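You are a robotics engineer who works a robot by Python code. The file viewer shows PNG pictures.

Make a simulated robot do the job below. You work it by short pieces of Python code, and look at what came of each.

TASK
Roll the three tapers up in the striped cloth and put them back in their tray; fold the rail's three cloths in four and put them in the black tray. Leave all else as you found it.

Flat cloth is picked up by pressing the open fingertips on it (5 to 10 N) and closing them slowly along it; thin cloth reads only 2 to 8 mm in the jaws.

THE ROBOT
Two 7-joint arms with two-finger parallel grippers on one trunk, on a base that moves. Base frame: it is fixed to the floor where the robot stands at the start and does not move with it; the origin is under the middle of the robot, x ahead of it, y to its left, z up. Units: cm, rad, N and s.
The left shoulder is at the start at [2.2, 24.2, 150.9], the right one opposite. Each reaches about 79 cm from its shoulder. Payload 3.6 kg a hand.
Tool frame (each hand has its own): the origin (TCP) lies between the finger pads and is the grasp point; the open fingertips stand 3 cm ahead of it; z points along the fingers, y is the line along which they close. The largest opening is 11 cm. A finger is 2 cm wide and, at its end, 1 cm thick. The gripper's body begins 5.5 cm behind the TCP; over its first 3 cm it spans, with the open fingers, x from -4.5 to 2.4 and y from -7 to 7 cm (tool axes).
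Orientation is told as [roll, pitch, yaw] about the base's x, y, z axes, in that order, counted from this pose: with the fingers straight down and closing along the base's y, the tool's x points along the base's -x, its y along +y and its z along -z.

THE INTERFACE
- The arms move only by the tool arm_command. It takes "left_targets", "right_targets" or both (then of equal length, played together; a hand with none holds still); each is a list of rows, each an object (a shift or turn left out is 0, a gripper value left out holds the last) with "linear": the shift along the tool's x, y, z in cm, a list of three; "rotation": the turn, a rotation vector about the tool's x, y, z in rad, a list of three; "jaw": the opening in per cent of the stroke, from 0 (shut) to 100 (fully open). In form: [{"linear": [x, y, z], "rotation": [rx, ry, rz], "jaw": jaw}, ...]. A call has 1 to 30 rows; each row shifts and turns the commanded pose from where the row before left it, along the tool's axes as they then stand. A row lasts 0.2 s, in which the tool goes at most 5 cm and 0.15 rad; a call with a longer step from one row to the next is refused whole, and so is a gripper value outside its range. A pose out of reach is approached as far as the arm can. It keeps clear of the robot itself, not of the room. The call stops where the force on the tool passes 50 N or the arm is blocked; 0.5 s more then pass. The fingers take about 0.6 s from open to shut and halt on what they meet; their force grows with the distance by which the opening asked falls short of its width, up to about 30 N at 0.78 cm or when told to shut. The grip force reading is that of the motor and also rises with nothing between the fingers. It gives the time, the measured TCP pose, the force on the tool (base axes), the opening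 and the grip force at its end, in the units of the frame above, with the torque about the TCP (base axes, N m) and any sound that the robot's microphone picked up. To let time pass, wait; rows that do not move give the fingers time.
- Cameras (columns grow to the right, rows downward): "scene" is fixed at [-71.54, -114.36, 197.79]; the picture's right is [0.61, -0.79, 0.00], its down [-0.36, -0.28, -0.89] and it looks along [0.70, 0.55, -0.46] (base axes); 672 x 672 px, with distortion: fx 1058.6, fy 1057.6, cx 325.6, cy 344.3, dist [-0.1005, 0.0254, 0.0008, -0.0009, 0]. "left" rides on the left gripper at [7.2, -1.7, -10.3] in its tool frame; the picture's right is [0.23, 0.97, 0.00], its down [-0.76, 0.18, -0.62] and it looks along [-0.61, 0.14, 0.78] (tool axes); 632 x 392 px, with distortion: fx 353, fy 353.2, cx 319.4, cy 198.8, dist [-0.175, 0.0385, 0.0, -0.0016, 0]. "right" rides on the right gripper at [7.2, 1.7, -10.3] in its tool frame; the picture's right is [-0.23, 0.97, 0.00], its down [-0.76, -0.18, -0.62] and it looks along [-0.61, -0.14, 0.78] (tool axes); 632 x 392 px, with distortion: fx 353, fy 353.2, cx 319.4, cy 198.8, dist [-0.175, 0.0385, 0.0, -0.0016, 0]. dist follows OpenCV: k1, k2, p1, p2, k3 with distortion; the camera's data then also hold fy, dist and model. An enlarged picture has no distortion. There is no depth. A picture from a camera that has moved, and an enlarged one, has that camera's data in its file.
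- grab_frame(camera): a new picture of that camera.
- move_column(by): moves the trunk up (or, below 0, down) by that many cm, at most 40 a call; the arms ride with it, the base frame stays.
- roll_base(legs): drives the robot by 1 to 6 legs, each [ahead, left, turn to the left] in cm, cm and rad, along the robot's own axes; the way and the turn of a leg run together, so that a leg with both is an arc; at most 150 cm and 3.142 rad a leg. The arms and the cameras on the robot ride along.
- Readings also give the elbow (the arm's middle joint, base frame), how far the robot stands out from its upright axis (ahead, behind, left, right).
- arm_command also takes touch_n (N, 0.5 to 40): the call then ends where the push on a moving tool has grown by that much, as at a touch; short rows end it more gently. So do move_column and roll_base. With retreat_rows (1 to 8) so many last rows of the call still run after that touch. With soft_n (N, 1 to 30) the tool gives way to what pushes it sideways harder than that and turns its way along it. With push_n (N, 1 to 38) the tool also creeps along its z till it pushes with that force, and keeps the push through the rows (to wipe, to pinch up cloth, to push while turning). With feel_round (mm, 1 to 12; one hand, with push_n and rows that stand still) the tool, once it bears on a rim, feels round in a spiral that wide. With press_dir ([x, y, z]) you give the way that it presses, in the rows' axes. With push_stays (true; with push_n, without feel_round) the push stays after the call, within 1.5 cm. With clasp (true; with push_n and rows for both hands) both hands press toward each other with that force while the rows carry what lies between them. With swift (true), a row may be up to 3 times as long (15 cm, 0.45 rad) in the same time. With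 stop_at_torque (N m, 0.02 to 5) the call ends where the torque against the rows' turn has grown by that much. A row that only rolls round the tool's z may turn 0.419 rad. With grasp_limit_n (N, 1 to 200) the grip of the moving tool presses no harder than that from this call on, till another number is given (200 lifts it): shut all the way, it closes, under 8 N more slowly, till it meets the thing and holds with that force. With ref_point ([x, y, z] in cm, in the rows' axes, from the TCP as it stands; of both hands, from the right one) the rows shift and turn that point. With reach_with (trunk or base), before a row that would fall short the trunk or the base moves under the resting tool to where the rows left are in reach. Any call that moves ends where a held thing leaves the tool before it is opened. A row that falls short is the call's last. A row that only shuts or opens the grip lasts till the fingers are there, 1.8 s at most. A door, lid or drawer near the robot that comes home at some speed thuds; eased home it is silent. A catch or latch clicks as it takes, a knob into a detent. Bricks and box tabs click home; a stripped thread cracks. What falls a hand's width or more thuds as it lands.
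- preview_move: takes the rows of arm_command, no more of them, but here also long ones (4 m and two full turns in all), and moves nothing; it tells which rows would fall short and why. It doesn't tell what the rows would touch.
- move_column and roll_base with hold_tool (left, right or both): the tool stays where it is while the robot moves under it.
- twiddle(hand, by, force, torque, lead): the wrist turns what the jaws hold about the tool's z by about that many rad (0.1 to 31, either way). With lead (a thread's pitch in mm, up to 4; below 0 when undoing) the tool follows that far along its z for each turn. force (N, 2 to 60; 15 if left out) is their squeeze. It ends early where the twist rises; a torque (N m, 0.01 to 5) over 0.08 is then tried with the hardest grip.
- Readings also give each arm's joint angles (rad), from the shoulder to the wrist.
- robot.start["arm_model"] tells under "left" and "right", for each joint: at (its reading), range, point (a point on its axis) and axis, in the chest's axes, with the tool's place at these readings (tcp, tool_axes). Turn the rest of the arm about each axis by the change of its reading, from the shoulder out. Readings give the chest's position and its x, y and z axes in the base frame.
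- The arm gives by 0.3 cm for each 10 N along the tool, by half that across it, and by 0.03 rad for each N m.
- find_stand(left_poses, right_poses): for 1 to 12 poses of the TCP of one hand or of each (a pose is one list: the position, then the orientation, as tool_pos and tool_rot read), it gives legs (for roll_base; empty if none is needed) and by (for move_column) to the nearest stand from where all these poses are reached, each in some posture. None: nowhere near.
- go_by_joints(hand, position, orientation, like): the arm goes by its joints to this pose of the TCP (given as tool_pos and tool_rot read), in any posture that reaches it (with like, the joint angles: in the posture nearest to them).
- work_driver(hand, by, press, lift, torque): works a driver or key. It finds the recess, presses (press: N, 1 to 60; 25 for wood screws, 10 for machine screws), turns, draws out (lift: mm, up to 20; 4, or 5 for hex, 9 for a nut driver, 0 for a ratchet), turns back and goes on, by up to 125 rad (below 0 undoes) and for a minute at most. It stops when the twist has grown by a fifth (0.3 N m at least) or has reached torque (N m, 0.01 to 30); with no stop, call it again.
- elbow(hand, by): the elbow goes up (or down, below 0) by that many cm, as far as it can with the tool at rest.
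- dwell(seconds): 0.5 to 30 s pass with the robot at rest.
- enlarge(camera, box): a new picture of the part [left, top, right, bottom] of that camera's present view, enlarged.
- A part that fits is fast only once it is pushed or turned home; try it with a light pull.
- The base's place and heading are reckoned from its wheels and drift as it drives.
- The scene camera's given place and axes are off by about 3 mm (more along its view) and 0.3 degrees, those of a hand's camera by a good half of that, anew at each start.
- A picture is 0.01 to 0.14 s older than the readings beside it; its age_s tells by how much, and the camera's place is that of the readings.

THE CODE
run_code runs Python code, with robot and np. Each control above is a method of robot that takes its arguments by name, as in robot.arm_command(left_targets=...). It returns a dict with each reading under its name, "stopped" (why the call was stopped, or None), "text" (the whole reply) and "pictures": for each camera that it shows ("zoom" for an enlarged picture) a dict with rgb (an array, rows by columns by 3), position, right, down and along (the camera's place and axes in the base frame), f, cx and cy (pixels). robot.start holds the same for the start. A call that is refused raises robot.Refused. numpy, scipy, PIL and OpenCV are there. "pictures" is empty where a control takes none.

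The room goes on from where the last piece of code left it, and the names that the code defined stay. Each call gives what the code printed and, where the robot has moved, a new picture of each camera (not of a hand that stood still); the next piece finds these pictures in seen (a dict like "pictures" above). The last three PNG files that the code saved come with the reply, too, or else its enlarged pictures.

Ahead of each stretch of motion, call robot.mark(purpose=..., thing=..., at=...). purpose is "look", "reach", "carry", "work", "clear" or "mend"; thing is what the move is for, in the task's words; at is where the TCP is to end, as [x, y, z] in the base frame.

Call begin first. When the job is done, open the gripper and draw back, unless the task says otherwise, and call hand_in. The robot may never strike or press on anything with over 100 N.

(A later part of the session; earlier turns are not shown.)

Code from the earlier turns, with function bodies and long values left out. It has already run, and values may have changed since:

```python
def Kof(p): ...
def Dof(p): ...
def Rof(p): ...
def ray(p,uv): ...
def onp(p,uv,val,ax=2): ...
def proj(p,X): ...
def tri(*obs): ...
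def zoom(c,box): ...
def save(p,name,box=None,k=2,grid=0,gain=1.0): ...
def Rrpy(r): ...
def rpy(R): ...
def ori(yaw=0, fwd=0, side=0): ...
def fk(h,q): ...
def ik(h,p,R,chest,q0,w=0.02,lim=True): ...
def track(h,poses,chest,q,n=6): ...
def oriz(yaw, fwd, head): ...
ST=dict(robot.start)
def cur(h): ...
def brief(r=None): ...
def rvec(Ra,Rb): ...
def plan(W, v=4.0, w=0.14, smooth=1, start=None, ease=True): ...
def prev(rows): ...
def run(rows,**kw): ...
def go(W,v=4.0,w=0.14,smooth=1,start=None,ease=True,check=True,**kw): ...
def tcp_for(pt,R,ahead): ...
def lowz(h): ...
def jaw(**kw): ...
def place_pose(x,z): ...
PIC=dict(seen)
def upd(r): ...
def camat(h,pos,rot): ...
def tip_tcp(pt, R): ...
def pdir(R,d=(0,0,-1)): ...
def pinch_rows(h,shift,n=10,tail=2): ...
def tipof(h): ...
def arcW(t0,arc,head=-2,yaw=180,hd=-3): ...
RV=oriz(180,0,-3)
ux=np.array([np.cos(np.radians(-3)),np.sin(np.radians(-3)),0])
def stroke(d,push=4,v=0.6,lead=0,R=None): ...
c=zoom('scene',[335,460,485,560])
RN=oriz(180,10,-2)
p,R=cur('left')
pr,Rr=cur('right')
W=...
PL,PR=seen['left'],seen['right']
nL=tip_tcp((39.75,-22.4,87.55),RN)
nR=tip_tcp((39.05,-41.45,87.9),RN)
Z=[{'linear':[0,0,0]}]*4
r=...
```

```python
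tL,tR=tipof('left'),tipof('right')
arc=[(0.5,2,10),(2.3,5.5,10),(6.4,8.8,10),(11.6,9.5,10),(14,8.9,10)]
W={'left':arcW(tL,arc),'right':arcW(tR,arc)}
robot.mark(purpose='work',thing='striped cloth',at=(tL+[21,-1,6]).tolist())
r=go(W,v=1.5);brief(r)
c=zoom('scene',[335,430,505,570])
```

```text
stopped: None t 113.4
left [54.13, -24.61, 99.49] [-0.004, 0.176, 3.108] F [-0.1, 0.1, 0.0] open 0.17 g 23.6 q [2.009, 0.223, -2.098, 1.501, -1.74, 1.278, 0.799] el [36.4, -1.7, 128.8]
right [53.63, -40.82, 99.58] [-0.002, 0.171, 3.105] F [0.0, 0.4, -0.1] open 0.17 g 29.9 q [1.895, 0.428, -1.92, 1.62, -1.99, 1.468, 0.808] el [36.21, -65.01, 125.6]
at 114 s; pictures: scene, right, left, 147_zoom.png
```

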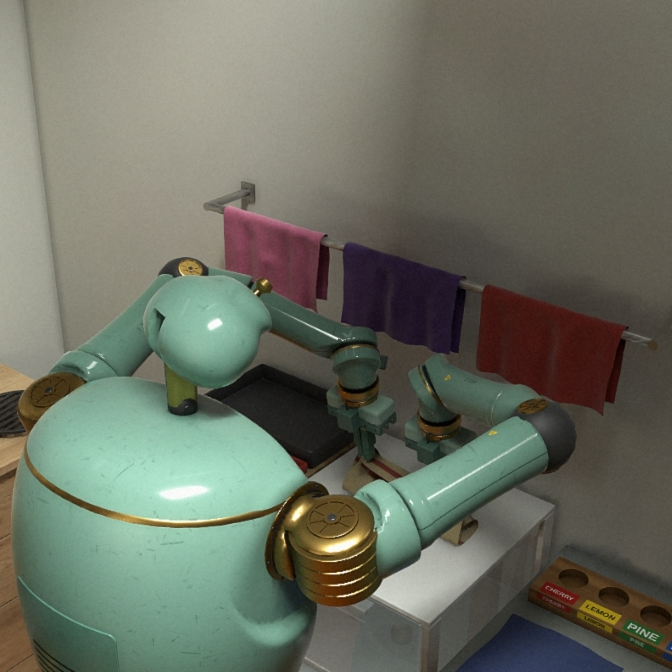

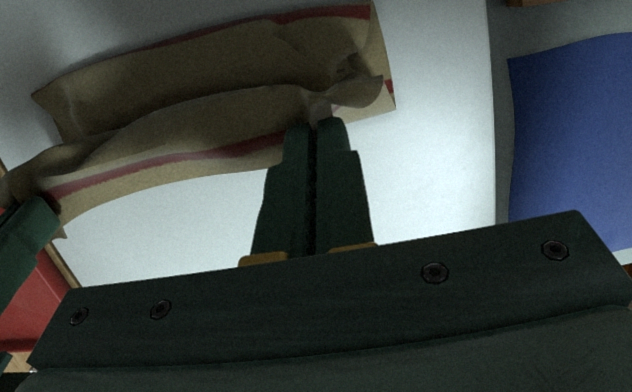

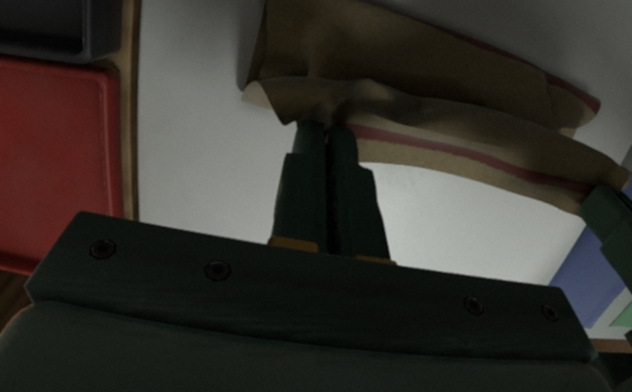

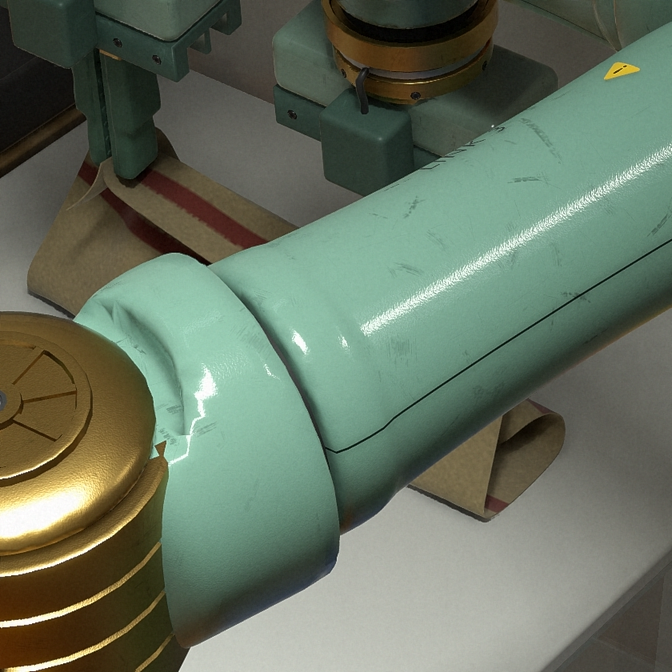

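```python
print('rear',onp(PIC['left'],(599,103),89),onp(PIC['right'],(32,95),89),onp(PIC['right'],(200,33),89),onp(c,(563,430),89),'front',onp(c,(487,518),87.8))
arc=[(17,7.9,10),(20,5.6,10),(21.4,3.2,10),(21.8,1.6,10)]
W={'left':arcW(tL,arc),'right':arcW(tR,arc)}
r=go(W,v=1.2);brief(r)
c=zoom('scene',[335,430,505,570])
```

```text
rear [ 50.64 -42.07  89.  ] [ 52.99 -23.95  89.  ] [ 53.32 -44.71  89.  ] [ 59.04 -45.62  89.  ] front [ 53.19 -45.46  87.8 ]
stopped: None t 116.2
left [61.94, -24.99, 92.64] [0.0, 0.182, 3.107] F [0.8, 0.2, 3.0] open 0.17 g 23.7 q [1.761, 0.049, -2.101, 0.96, -1.686, 1.246, 0.494] el [37.79, -7.09, 121.19]
right [61.25, -41.24, 92.65] [-0.002, 0.174, 3.105] F [0.5, 0.2, 1.8] open 0.17 g 30.1 q [1.707, 0.271, -1.925, 1.15, -1.948, 1.353, 0.572] el [37.81, -60.2, 120.0]
at 116 s; pictures: scene, right, left, 151_zoom.png
```

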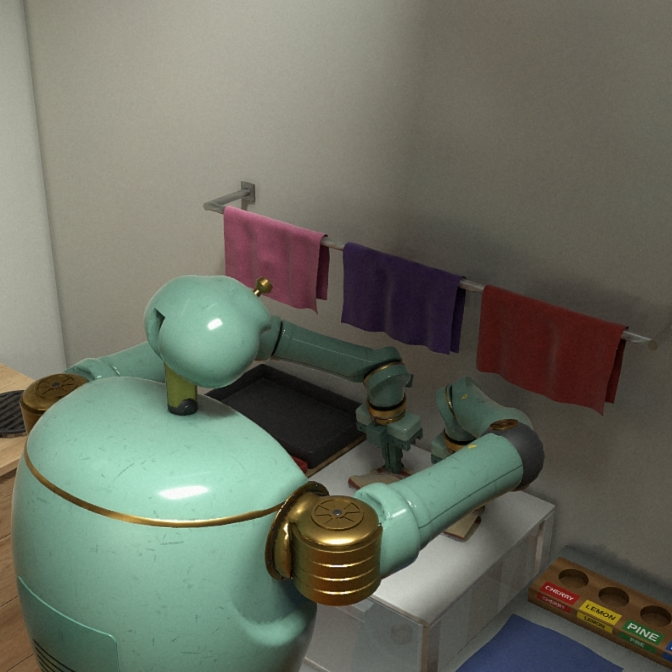

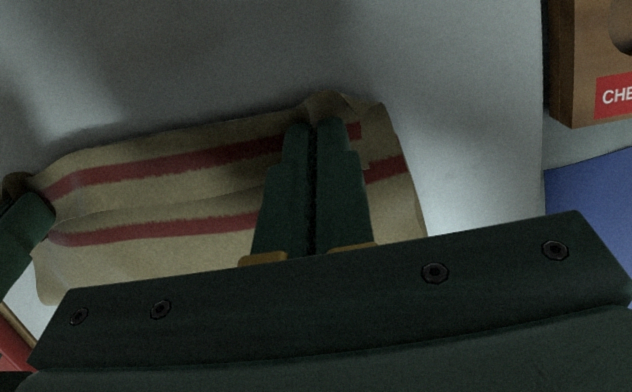

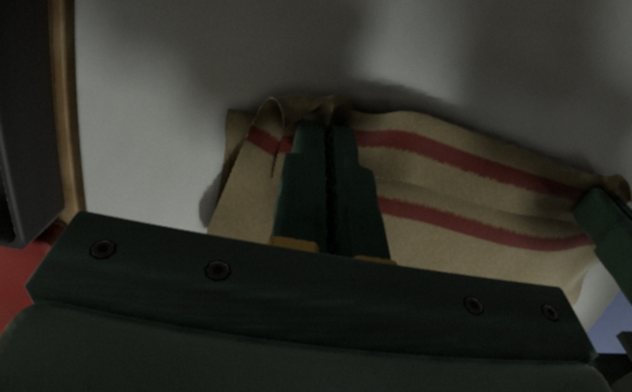

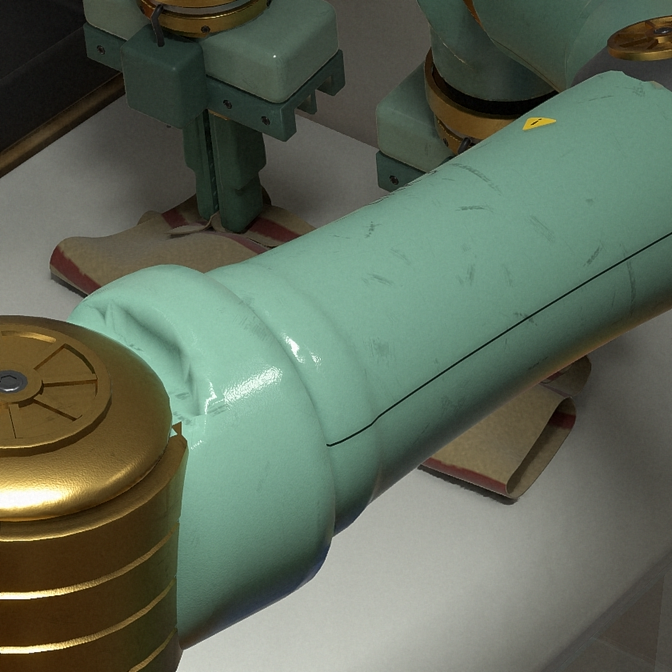

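```python
print('front',onp(c,(512,497),88.3),onp(c,(52,270),88.3),'rear',onp(c,(576,412),88.8))
print('fold',onp(PIC['left'],(440,119),89.5),'edge',onp(PIC['left'],(440,196),90.2))
pl,Rl=cur('left');pr,Rr=cur('right')
robot.mark(purpose='clear',thing='striped cloth',at=(pl+[0,2,6]).tolist())
def rel(p,s): return [(p+[1.2,0,0.3],RN,0,0.6),(p+[2.6,0,-0.4],RN,0,0.6),(p+[2.9,0.2*s,-0.4],RN,0.8,0.3),(p+[3.5,1.5*s,-0.3],RN,3.6,0.4),(p+[4.8,1.8*s,1.5],oriz(180,14,-2),3.6,1.2),(p+[2,2*s,5.5],oriz(180,18,-2),3.6,2.5)]
r=go({'left':rel(pl,1),'right':rel(pr,-1)},ease=False);brief(r)
c=zoom('scene',[335,430,505,570])
```

```text
front [ 54.5  -45.86  88.3 ] [ 55.97 -20.44  88.3 ] rear [ 60.74 -45.28  88.8 ]
fold [ 47.69 -33.41  89.5 ] edge [ 44.54 -34.06  90.2 ]
stopped: None t 120.4
left [63.81, -23.05, 97.95] [0.002, 0.306, 3.105] F [-0.2, -0.4, 0.3] open 3.57 g 0.1 q [1.88, 0.138, -2.101, 1.098, -1.74, 1.192, 0.576] el [37.49, -4.4, 124.89]
right [63.21, -43.24, 98.17] [0.002, 0.314, 3.107] F [0.2, 0.9, 0.0] open 3.57 g 0.0 q [1.815, 0.351, -1.925, 1.265, -2.016, 1.33, 0.635] el [37.2, -62.72, 123.18]
at 120 s; pictures: scene, right, left, 155_zoom.png
```

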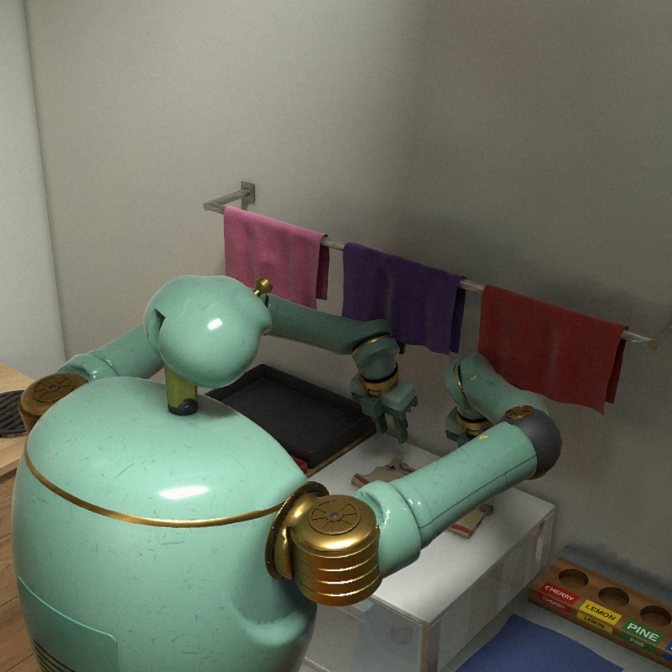

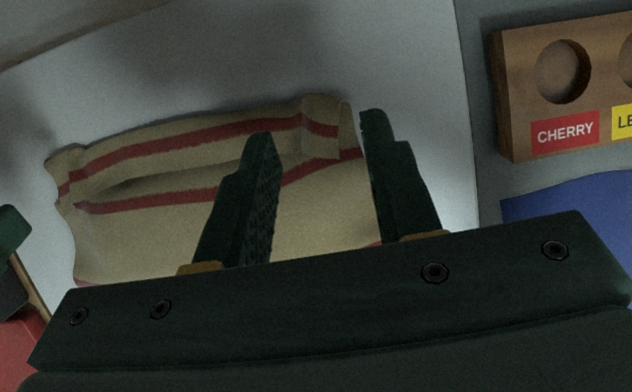

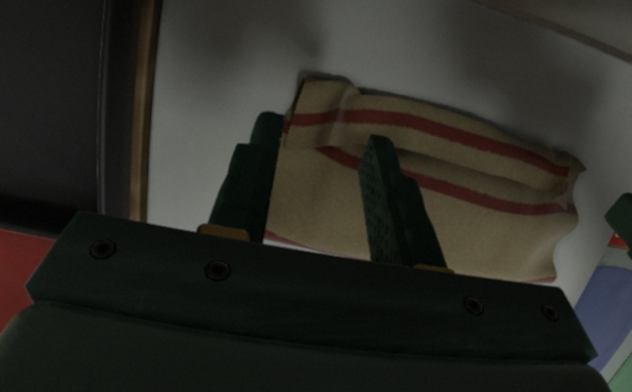

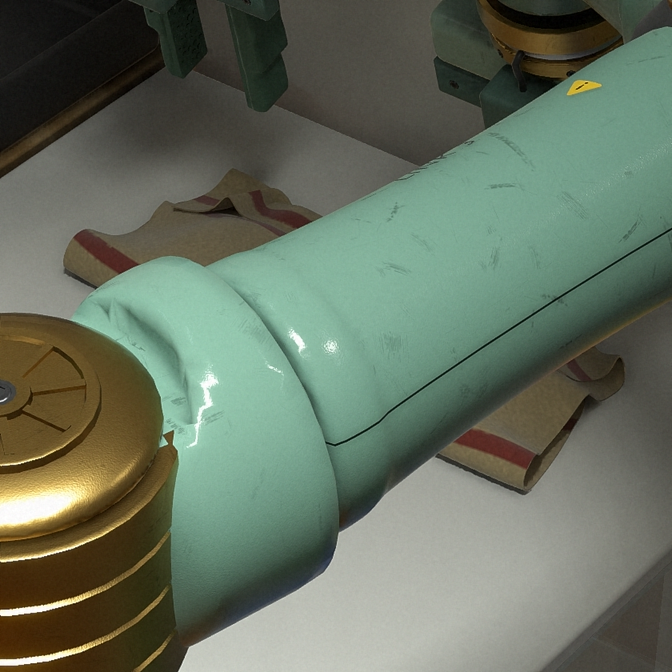

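```python
def fresh(c): return robot.grab_frame(camera=c)['pictures'][c]
a=zoom('left',[230,50,620,300]);b=zoom('right',[20,70,420,310])
save(a,'a.png',k=1.5,gain=1.8,grid=50);save(b,'b.png',k=1.5,gain=1.8,grid=50)
```

```text
at 120 s; pictures: a.png, b.png
```

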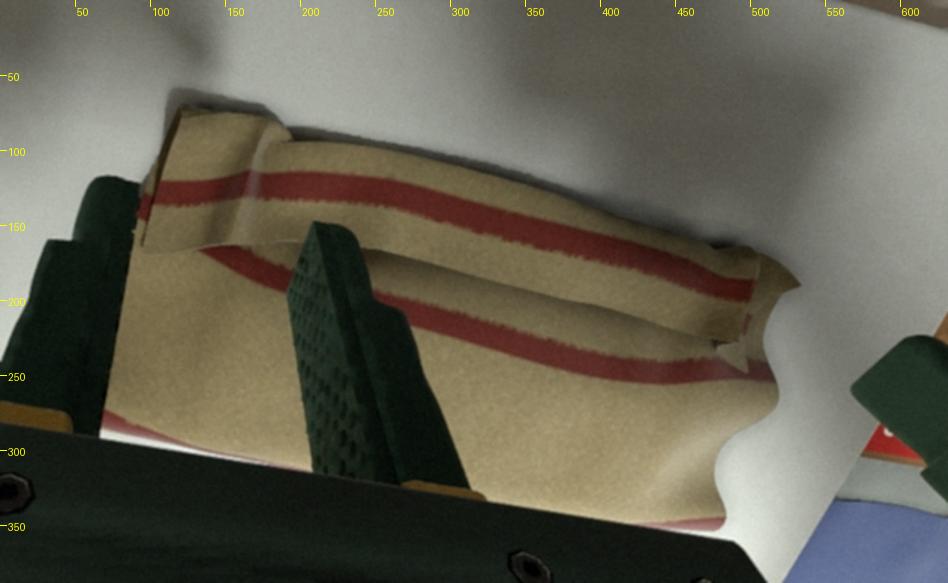

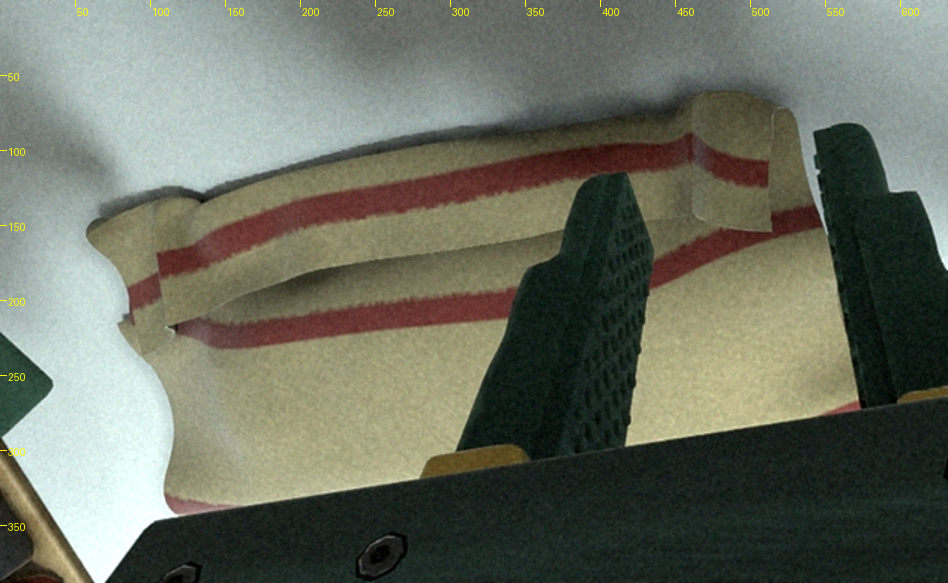

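```python
print('hem corner L',*tri((a,(95,163)),(b,(110,218))))
print('hem corner R',*tri((a,(497,248)),(b,(514,154))))
print('fold R end',*tri((a,(533,190)),(b,(525,72))))
print('fold L end',*tri((a,(120,73)),(b,(58,156))))
print('stripe L',*tri((a,(105,129)),(b,(106,176))))
print('front L',*tri((a,(69,282)),(b,(111,335))),*tri((b,(111,335)),(c,(78,238))))
print('front R',*tri((a,(482,349)),(c,(530,460))))
for uv,z in [((330,115),88.6),((330,187),89.8),((330,226),90),((330,300),90),((200,312),89.8)]: print(onp(a,uv,z))
for uv,z in [((280,97),88.6),((280,170),89.8),((280,208),90),((200,332),89.8)]: print(onp(b,uv,z))
```

```text
hem corner L [ 62.71 -21.72  87.78] [0.07, 0.07]
hem corner R [ 61.64 -43.37  88.87] [0.21, 0.21]
fold R end [ 64.88 -44.64  88.01] [0.17, 0.17]
fold L end [ 66.73 -22.18  89.03] [0.25, 0.25]
stripe L [ 64.54 -21.98  87.05] [0.32, 0.32]
front L [ 57.5  -21.31  90.65] [0.04, 0.04] [ 57.16 -20.85  89.91] [0.29, 0.29]
front R [ 55.95 -45.52  89.08] [0.27, 0.27]
[ 66.87 -32.15  88.6 ]
[ 63.78 -32.64  89.8 ]
[ 61.97 -33.18  90.  ]
[ 58.09 -34.53  90.  ]
[ 56.35 -28.07  89.8 ]
[ 66.4 -33.7  88.6]
[ 63.41 -33.02  89.8 ]
[ 61.75 -32.4   90.  ]
[ 56.2  -25.25  89.8 ]
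at 120 s; pictures: none, as the robot has not moved
```

```python
RS=oriz(180,32,-3)
hL=tip_tcp((64.4,-25.4,87.75),RS);hR=tip_tcp((63.7,-41.0,88.0),RS)
W={'left':[(hL+[0,0,3],RS,5.5),(hL+[0,0,0.5],RS,5.5,1.5)],'right':[(hR+[0,0,3],RS,5.5),(hR+[0,0,0.5],RS,5.5)]}
W2={'left':W['left']+[(hL+ux*6,RS)],'right':W['right']+[(hR+ux*6,RS)]}
print(prev(plan(W2)))
robot.mark(purpose='mend',thing='striped cloth',at=(hL+ux*6).tolist())
r=go(W,v=2.5);brief(r)
pl,_=cur('left');pr,_=cur('right')
rows=plan({'left':[(pl+ux*6,RS)],'right':[(pr+ux*6,RS)]},v=0.7)
for k in rows: rows[k]=[{'linear':[0,0,0]}]*3+rows[k]
r=run(rows,push_n=2.5,press_dir=pdir(RS));brief(r)
```

```text
every row is in reach
stopped: None t 121.8
left [63.75, -25.31, 91.26] [0.003, 0.553, 3.088] F [-0.6, 0.2, 0.6] open 5.49 g 0.0 q [1.806, 0.096, -2.236, 1.241, -2.101, 0.89, 1.131] el [37.8, -5.42, 122.09]
right [63.04, -40.92, 91.59] [-0.002, 0.56, 3.089] F [-0.3, 1.2, -0.1] open 5.46 g 0.0 q [1.712, 0.323, -2.021, 1.396, -2.402, 1.126, 1.126] el [37.5, -61.9, 119.71]
stopped: None t 124.8
left [69.62, -25.65, 90.77] [0.0, 0.564, 3.087] F [-1.5, 0.5, 4.0] open 5.49 g 0.1 q [1.656, -0.031, -2.152, 0.771, -1.894, 0.873, 0.737] el [37.6, -9.59, 117.58]
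right [68.89, -41.26, 90.96] [0.003, 0.556, 3.093] F [-1.3, 0.8, 3.6] open 5.46 g 0.0 q [1.627, 0.197, -1.957, 1.002, -2.227, 1.033, 0.852] el [37.99, -58.0, 117.2]
at 125 s; pictures: scene, right, left
```

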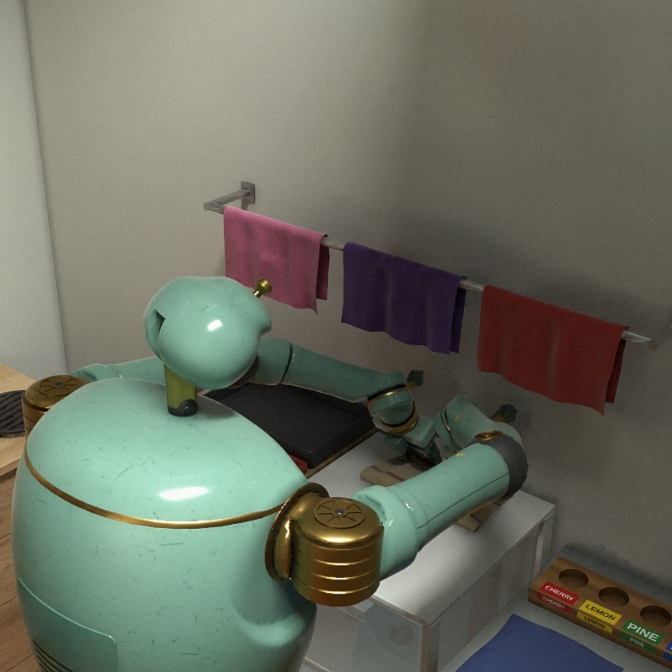

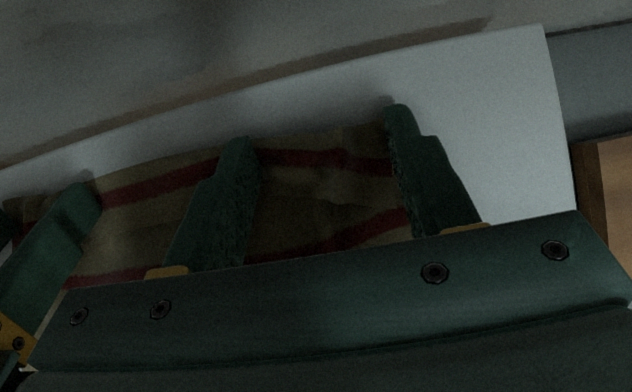

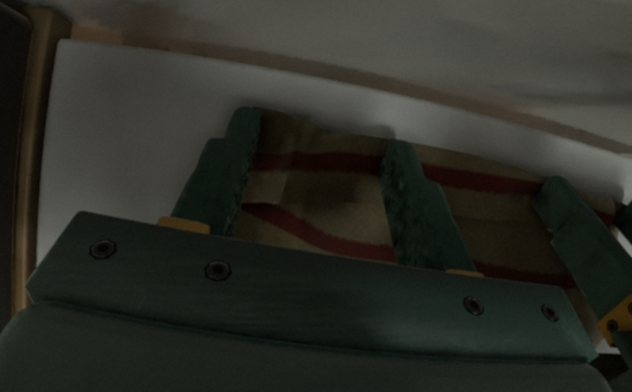

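```python
pl,_=cur('left');pr,_=cur('right')
robot.mark(purpose='reach',thing='striped cloth with the tapers',at=[62,-32,91])
W={'left':[(pl+[-0.5,0,2.5],RS,5.5,1.5),((62,-27,98.5),oriz(180,26,-25),8),((59,-31,97.5),oriz(180,20,-80),9.5)],
   'right':[(pr+[-0.5,0,2.5],RS,5.5),((58,-52,101),oriz(180,32,8),7),((53,-58,103),oriz(180,40,25),7)]}
print(prev(plan(W)))
r=go(W);brief(r)
c=zoom('scene',[335,430,535,590])
```

```text
every row is in reach
stopped: None t 128.8
left [59.12, -30.96, 97.3] [-0.001, 0.349, 1.749] F [0.1, 0.1, -0.4] open 9.41 g 0.1 q [1.773, 0.127, -1.932, 1.058, -1.45, 1.182, -0.923] el [37.79, -4.91, 122.09]
right [52.98, -57.96, 102.82] [-0.006, 0.702, -2.714] F [0.2, 1.4, -0.7] open 6.86 g 0.1 q [2.002, 1.178, -2.047, 2.058, -2.192, 0.853, 0.426] el [21.29, -82.51, 123.78]
at 129 s; pictures: scene, right, left, 167_zoom.png
```

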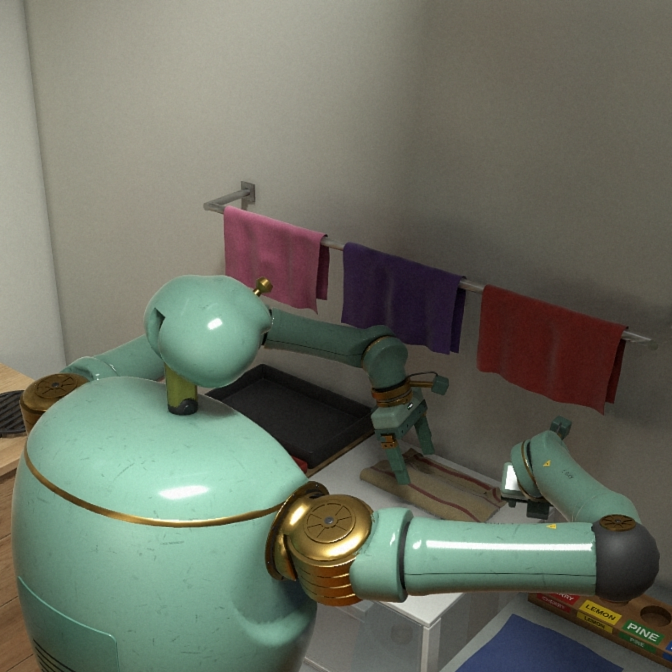

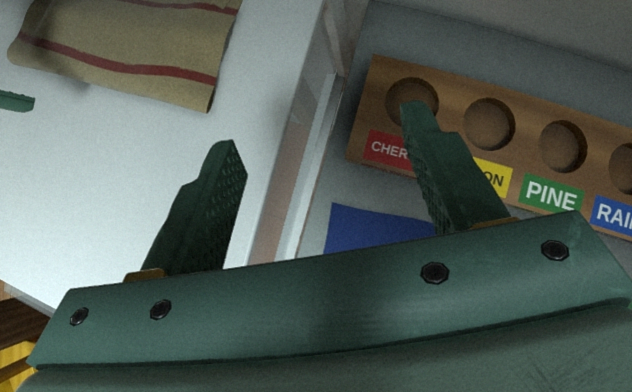

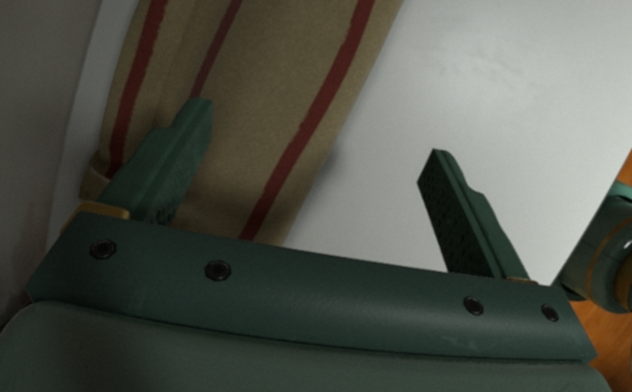

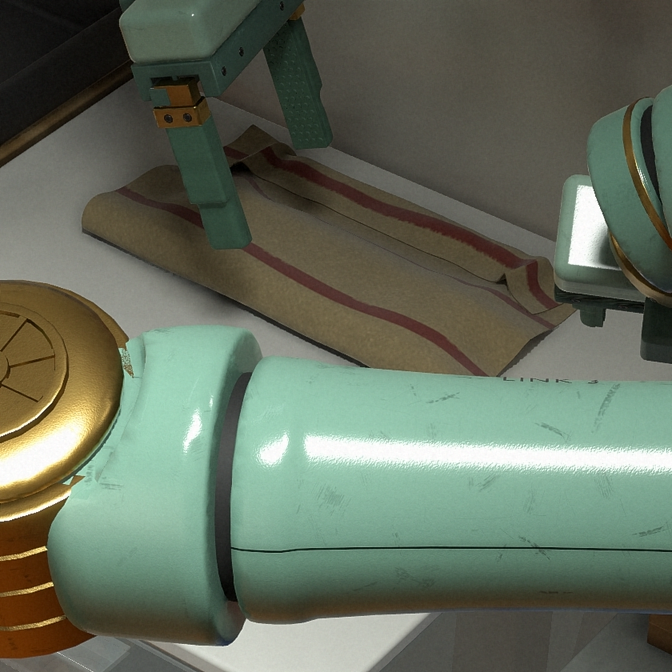

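```python
PL,PR=seen['left'],seen['right']
for uv,z in [((402,4),88.9),((338,138),88.9),((285,243),88.9),((298,148),90),((197,92),88.8),((165,80),88.6),((108,110),88.2)]: print(uv,onp(PL,uv,z))
for uv,z in [((208,112),88.5),((120,88),88.7),((8,58),88.7),((217,80),89),((238,10),88)]: print('R',uv,onp(PR,uv,z))
a=zoom('left',[40,0,420,250]);save(a,'a.png',k=1.3,gain=1.8,grid=50)
for x in (61,62,63): print(x,prev(plan({'left':[((x,-32.2,91.2),oriz(180,25,-93))]})))
```

```text
(402, 4) [ 57.28 -40.26  88.9 ]
(338, 138) [ 57.62 -31.82  88.9 ]
(285, 243) [ 58.11 -24.34  88.9 ]
(298, 148) [ 59.69 -30.57  90.  ]
(197, 92) [ 66.14 -31.31  88.8 ]
(165, 80) [ 68.16 -31.29  88.6 ]
(108, 110) [ 71.17 -28.35  88.2 ]
R (208, 112) [ 56.63 -44.91  88.5 ]
R (120, 88) [ 57.18 -35.45  88.7 ]
R (8, 58) [ 58.3  -18.67  88.7 ]
R (217, 80) [ 59.33 -45.2   89.  ]
R (238, 10) [ 66.18 -44.67  88.  ]
61 every row is in reach
62 every row is in reach
63 left hand would fall short: row 2 (row 2: the arm is stretched; short by 0.5 cm and 0.017 rad; the last pose is in reach with the trunk moved by -15.0 cm; with reach_with the robot looks for a place from which the rows are in reach)
at 129 s; pictures: scene, a.png
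```

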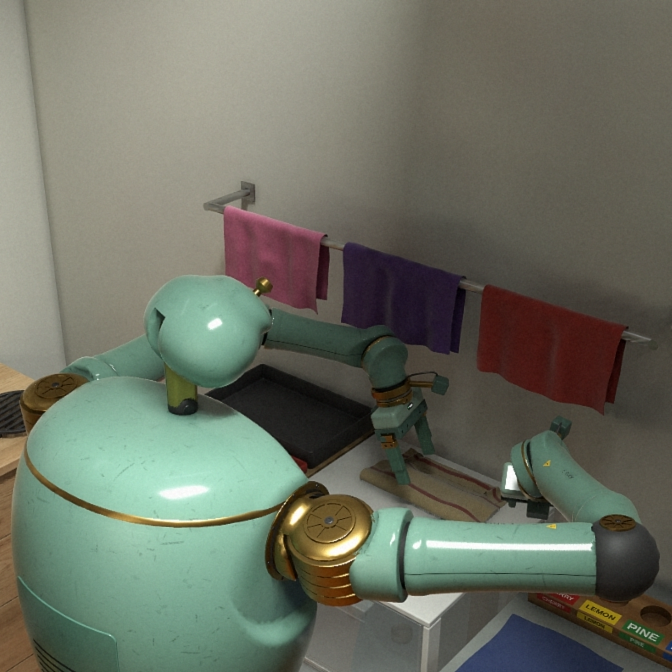

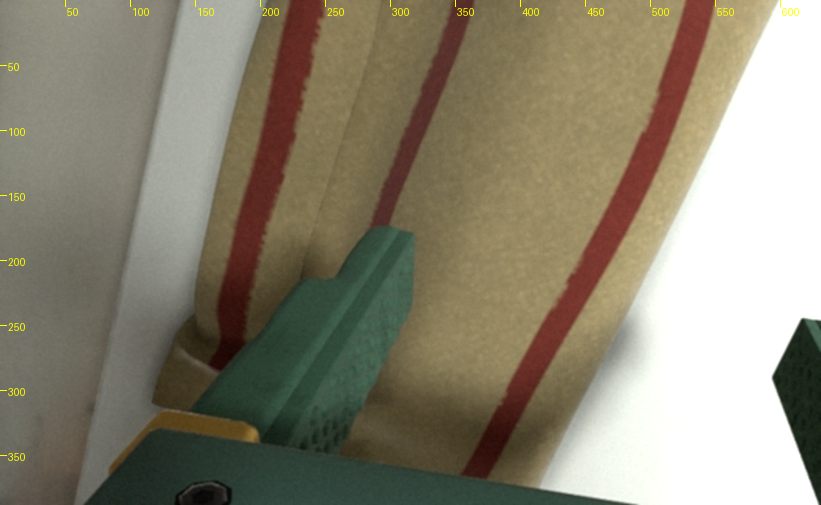

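```python
RG=oriz(180,25,-93.5);gG=np.array([61.25,-31.8,91.1])
robot.mark(purpose='reach',thing='roll with the tapers',at=gG.tolist())
r=go({'left':[(gG+[0,0,3.5],RG,9.2),(gG+[0,0,0.8],RG,9.2,1.5)]},v=2.5)
r=go({'left':[(gG,RG)]},v=0.3,ease=False,touch_n=3);brief(r)
r=jaw(left=0,grasp_limit_n=7);brief(r)
c=zoom('scene',[335,430,535,590])
```

```text
stopped: None t 131.2
left [61.22, -31.83, 91.08] [-0.003, 0.431, 1.509] F [0.1, 0.0, 0.2] open 9.13 g 0.1 q [1.562, -0.037, -1.862, 0.595, -1.358, 1.286, -1.525] el [37.2, -10.09, 115.69]
right [52.98, -57.96, 102.82] [-0.005, 0.701, -2.714] F [-0.1, 1.4, -0.9] open 6.86 g 0.1 q [2.002, 1.178, -2.047, 2.058, -2.192, 0.853, 0.426] el [21.29, -82.51, 123.78]
stopped: None t 133.4
left [61.22, -31.84, 91.18] [-0.007, 0.436, 1.508] F [0.3, -0.4, 2.1] open 6.75 g 7.1 q [1.562, -0.03, -1.859, 0.606, -1.356, 1.278, -1.52] el [37.19, -9.9, 115.8]
right [52.96, -57.97, 102.83] [-0.005, 0.701, -2.714] F [0.3, 1.0, -1.0] open 6.86 g 0.1 q [2.002, 1.178, -2.047, 2.058, -2.192, 0.853, 0.426] el [21.29, -82.51, 123.78]
at 133 s; pictures: scene, left, 179_zoom.png
```

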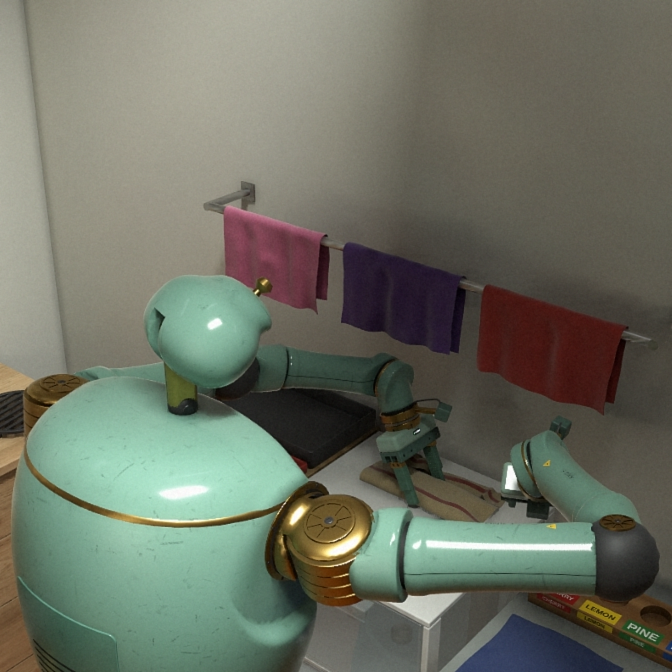

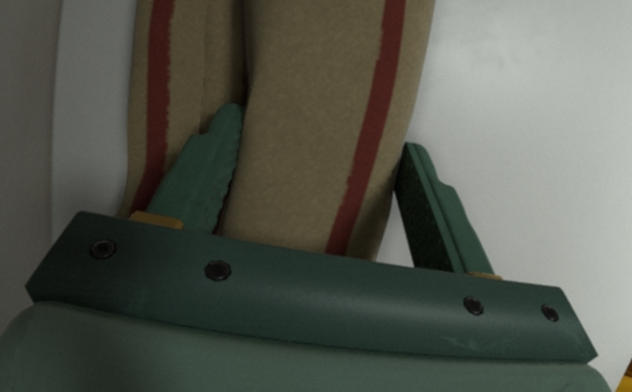

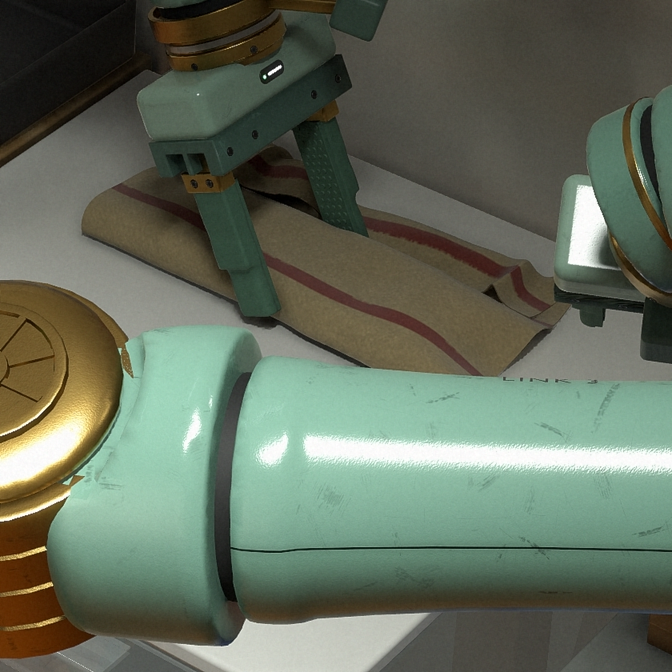

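```python
robot.mark(purpose='carry',thing='roll with the tapers',at=[48,4,92])
p,R=cur('left')
r=go({'left':[(p+[-0.5,0,1.2],RG,None,0.6),(p+[-4,0,2.5],RG,None,1.2)]});brief(r)
c=zoom('scene',[335,430,535,590])
```

```text
stopped: stopped in row 7 (left hand): the held thing left the tool; the commanded pose is now the measured one t 135.8
left [57.32, -31.87, 93.5] [0.003, 0.433, 1.51] F [0.1, -0.6, -0.3] open 4.48 g 0.1 q [1.656, 0.138, -1.874, 1.028, -1.407, 1.166, -1.236] el [37.69, -4.58, 118.58]
right [52.98, -57.96, 102.83] [-0.005, 0.701, -2.714] F [0.0, 1.2, -0.8] open 6.86 g 0.1 q [2.002, 1.178, -2.047, 2.058, -2.192, 0.853, 0.426] el [21.29, -82.51, 123.78]
at 136 s; pictures: scene, left, 183_zoom.png
```

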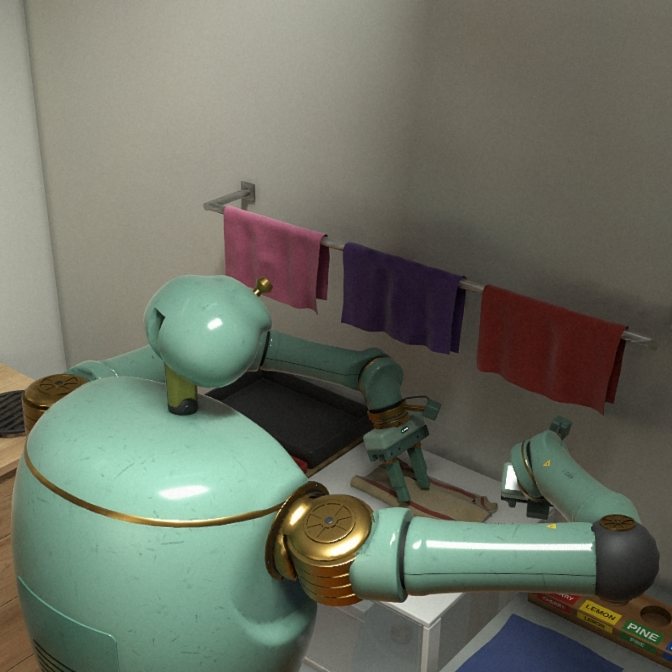

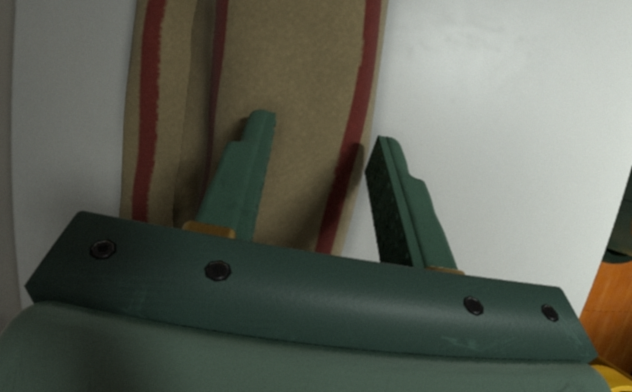

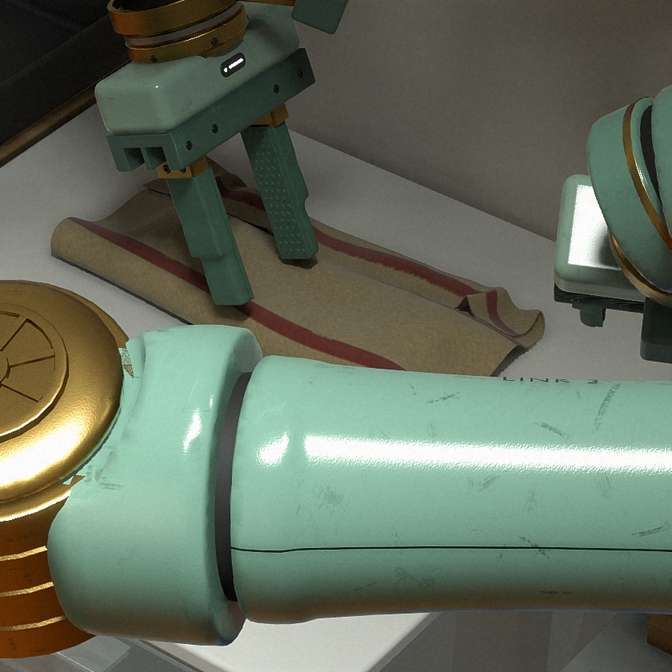

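```python
PL=seen['left']
for nm,uv,z in [('front',(388,10),88.9),('front',(369,130),88.9),('front',(346,235),88.9),('stripe',(360,110),89.9),('rear stripe',(219,50),89.3),('rear',(210,170),89.3),('hem edge',(189,90),89),('fold',(128,100),88.3)]: print(nm,onp(PL,uv,z))
a=zoom('left',[90,0,450,250]);save(a,'a.png',k=1.3,gain=1.8,grid=50)
b=zoom('right',[0,0,280,180]);save(b,'b.png',k=1.3,gain=1.5,grid=50)
```

```text
front [ 54.76 -39.6   88.9 ]
front [ 54.75 -33.81  88.9 ]
front [ 55.   -28.34  88.9 ]
stripe [ 55.57 -34.66  89.9 ]
rear stripe [ 62.2  -36.44  89.3 ]
rear [ 62.07 -30.95  89.3 ]
hem edge [ 63.44 -34.51  89.  ]
fold [ 66.61 -33.74  88.3 ]
at 138 s; pictures: a.png, b.png
```

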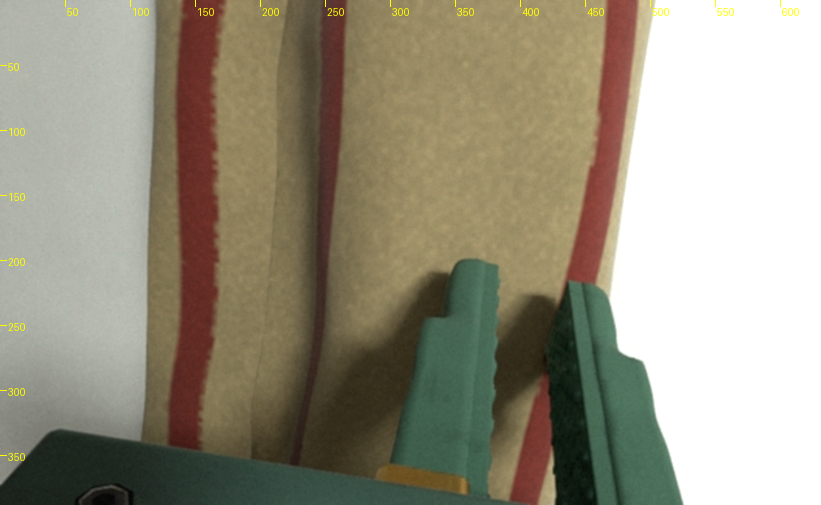

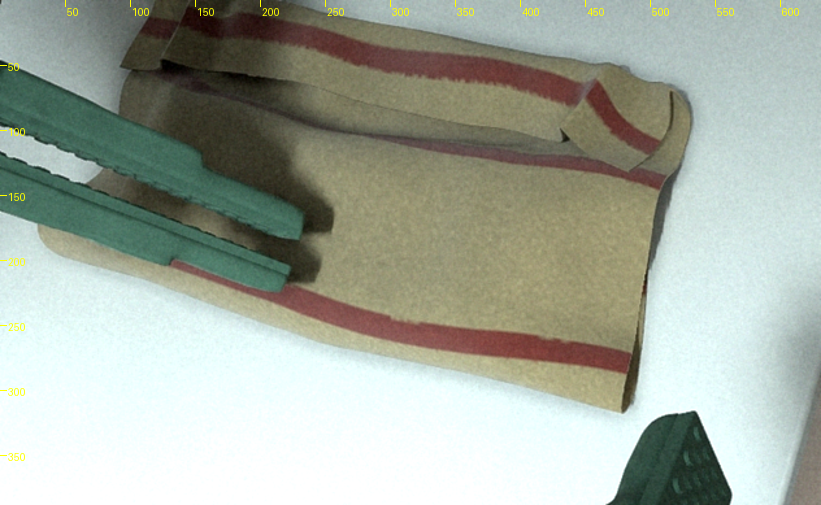

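```python
RG=oriz(180,5,-92);gG=np.array([58.0,-32.7,90.7])
robot.mark(purpose='mend',thing='roll with the tapers',at=gG.tolist())
p,R=cur('left')
r=go({'left':[(p+[0.2,-0.3,1.2],oriz(180,18,-92),4),(gG+[0,0,3.6],RG,8.6),(gG+[0,0,3.2],RG,8.6,0.3),(gG+[0,0,1.0],RG,8.6,1.2)]},v=2,w=0.1);brief(r)
r=go({'left':[(gG-[0,0,0.6],RG)]},v=0.25,ease=False,touch_n=4);brief(r);print(lowz('left'),ST['left_torque'])
c=zoom('scene',[335,430,535,590])
```

```text
stopped: None t 140.4
left [57.97, -32.69, 91.72] [0.0, 0.091, 1.534] F [0.1, -0.1, -0.1] open 8.57 g 0.0 q [1.693, -0.129, -2.068, 0.761, -1.522, 1.381, -1.206] el [37.2, -12.7, 119.3]
right [52.98, -57.97, 102.82] [-0.005, 0.701, -2.714] F [0.2, 1.0, -0.9] open 6.86 g 0.1 q [2.002, 1.178, -2.047, 2.058, -2.192, 0.853, 0.426] el [21.29, -82.51, 123.78]
stopped: stopped in row 7 (left hand): the force on the tool changed by as much as was asked; the commanded pose now lies on the row's line, as far along as the tool got t 142.3
left [58.08, -32.69, 90.71] [-0.001, 0.087, 1.534] F [0.3, -0.3, 1.6] open 8.57 g 0.1 q [1.669, -0.143, -2.073, 0.728, -1.525, 1.374, -1.218] el [36.99, -13.09, 118.49]
right [52.95, -57.96, 102.83] [-0.005, 0.701, -2.714] F [0.0, 0.8, -0.6] open 6.86 g 0.2 q [2.002, 1.178, -2.047, 2.058, -2.192, 0.853, 0.426] el [21.29, -82.51, 123.78]
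87.62919253323301 [0.01, -0.05, -0.01]
at 142 s; pictures: scene, left, 191_zoom.png
```

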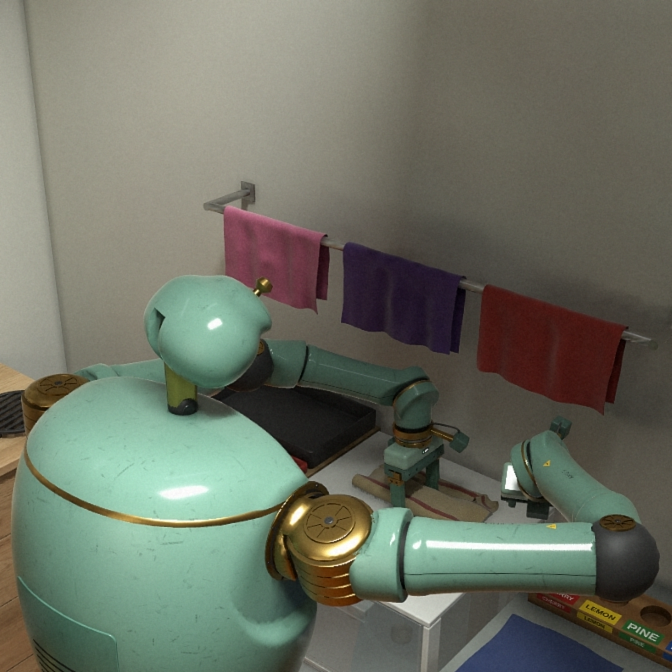

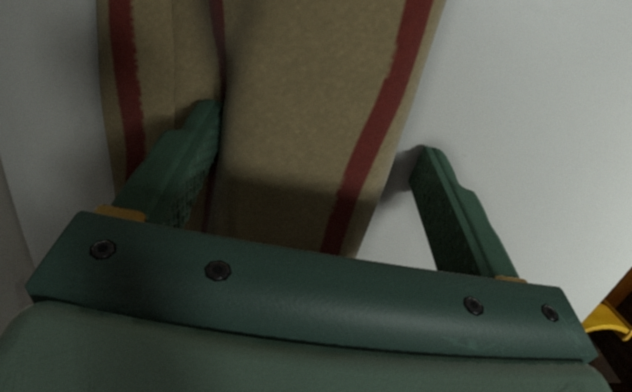

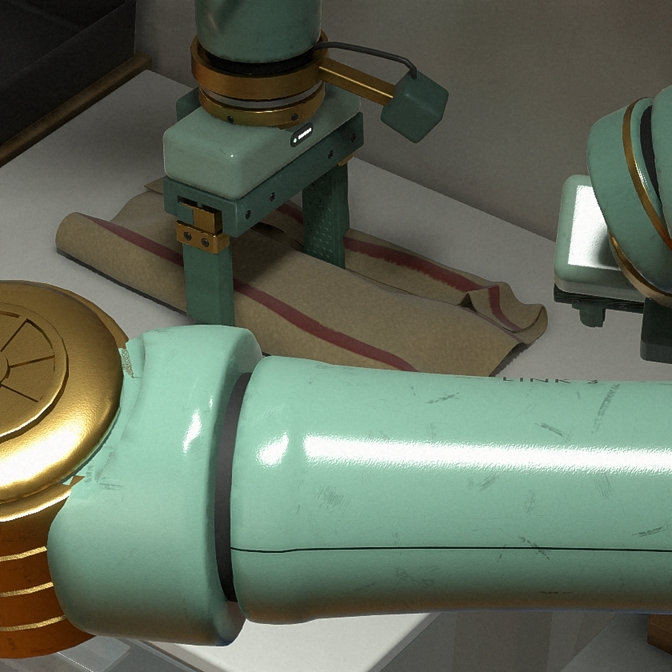

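```python
p,R=cur('left')
d=(R.T@np.array([0.15,0,0])).tolist()
r=upd(robot.arm_command(left_targets=[{'linear':d,'jaw':72},{'linear':d,'jaw':67},{'linear':d,'jaw':63},{'jaw':0}],grasp_limit_n=14));brief(r)
p,R=cur('left')
robot.mark(purpose='carry',thing='roll with the tapers',at=[48,4,92])
r=go({'left':[(p+[0,0,1.0],RG,None,0.4),(p+[-1.0,0,2.0],RG,None,0.6)]});brief(r)
c=zoom('scene',[335,430,535,590])
```

```text
stopped: None t 143.8
left [58.45, -32.72, 90.73] [-0.002, 0.084, 1.534] F [0.3, -1.1, 1.6] open 6.75 g 12.0 q [1.66, -0.162, -2.077, 0.679, -1.522, 1.393, -1.25] el [36.89, -13.71, 118.21]
right [52.97, -57.97, 102.83] [-0.005, 0.701, -2.714] F [-0.1, 0.6, -0.6] open 6.86 g 0.0 q [2.002, 1.178, -2.047, 2.058, -2.192, 0.853, 0.426] el [21.29, -82.51, 123.78]
stopped: None t 145.5
left [57.48, -32.73, 92.83] [0.002, 0.087, 1.536] F [0.4, -0.5, 3.2] open 5.63 g 1.9 q [1.726, -0.11, -2.063, 0.822, -1.525, 1.388, -1.173] el [37.31, -12.1, 120.29]
right [52.96, -57.98, 102.85] [-0.005, 0.701, -2.714] F [-0.1, 0.7, -0.8] open 6.86 g 0.1 q [2.002, 1.18, -2.047, 2.058, -2.192, 0.853, 0.426] el [21.29, -82.51, 123.78]
at 146 s; pictures: scene, left, 196_zoom.png
```

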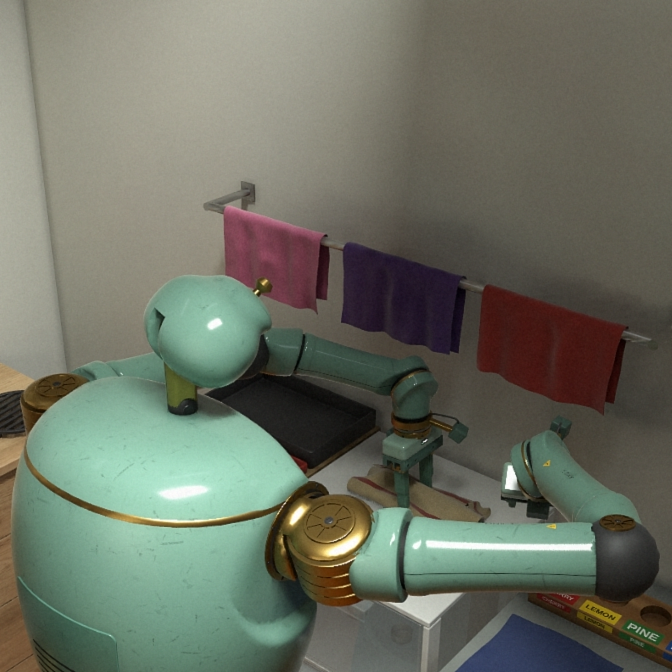

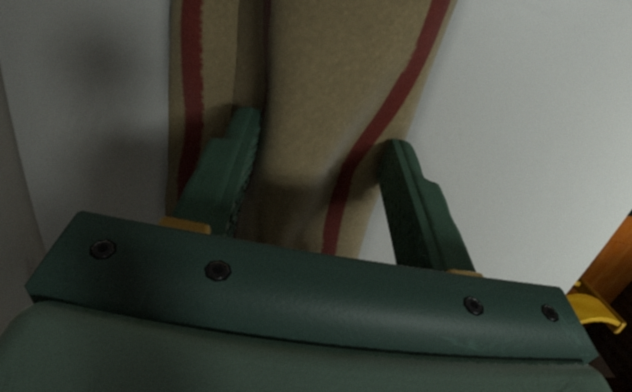

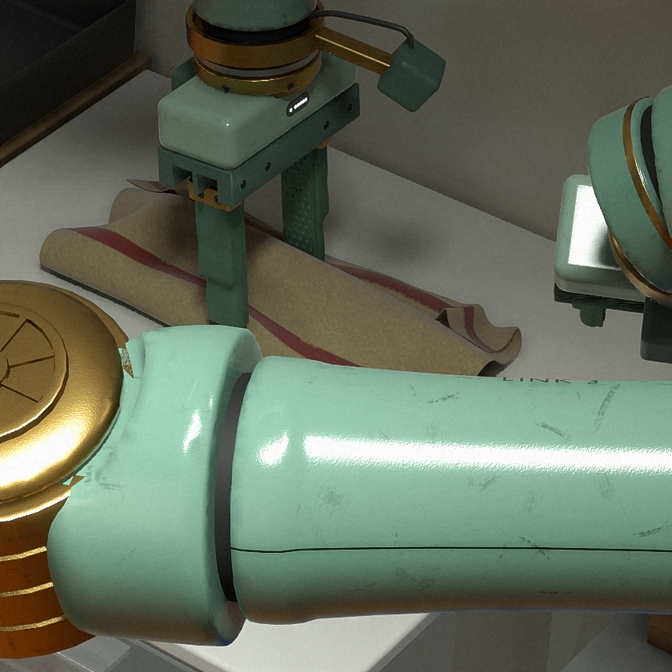

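```python
r=upd(robot.dwell(seconds=0.5));brief(r);print(ST['left_torque'])
a=zoom('left',[130,0,490,250]);save(a,'a.png',k=1.3,gain=1.8,grid=50)
b=zoom('right',[0,0,280,180]);save(b,'b.png',k=1.3,gain=1.5,grid=50)
```

```text
stopped: None t 147.7
left [57.49, -32.72, 92.92] [0.004, 0.087, 1.539] F [0.1, 0.1, 5.6] open 2.42 g 11.9 q [1.726, -0.112, -2.063, 0.817, -1.524, 1.391, -1.175] el [37.3, -12.2, 120.31]
right [52.94, -57.96, 102.84] [-0.005, 0.701, -2.714] F [-0.2, 0.6, -1.0] open 6.86 g 0.1 q [2.002, 1.178, -2.047, 2.058, -2.192, 0.853, 0.426] el [21.29, -82.51, 123.78]
[0.02, 0.07, -0.02]
at 148 s; pictures: scene, left, a.png, b.png
```

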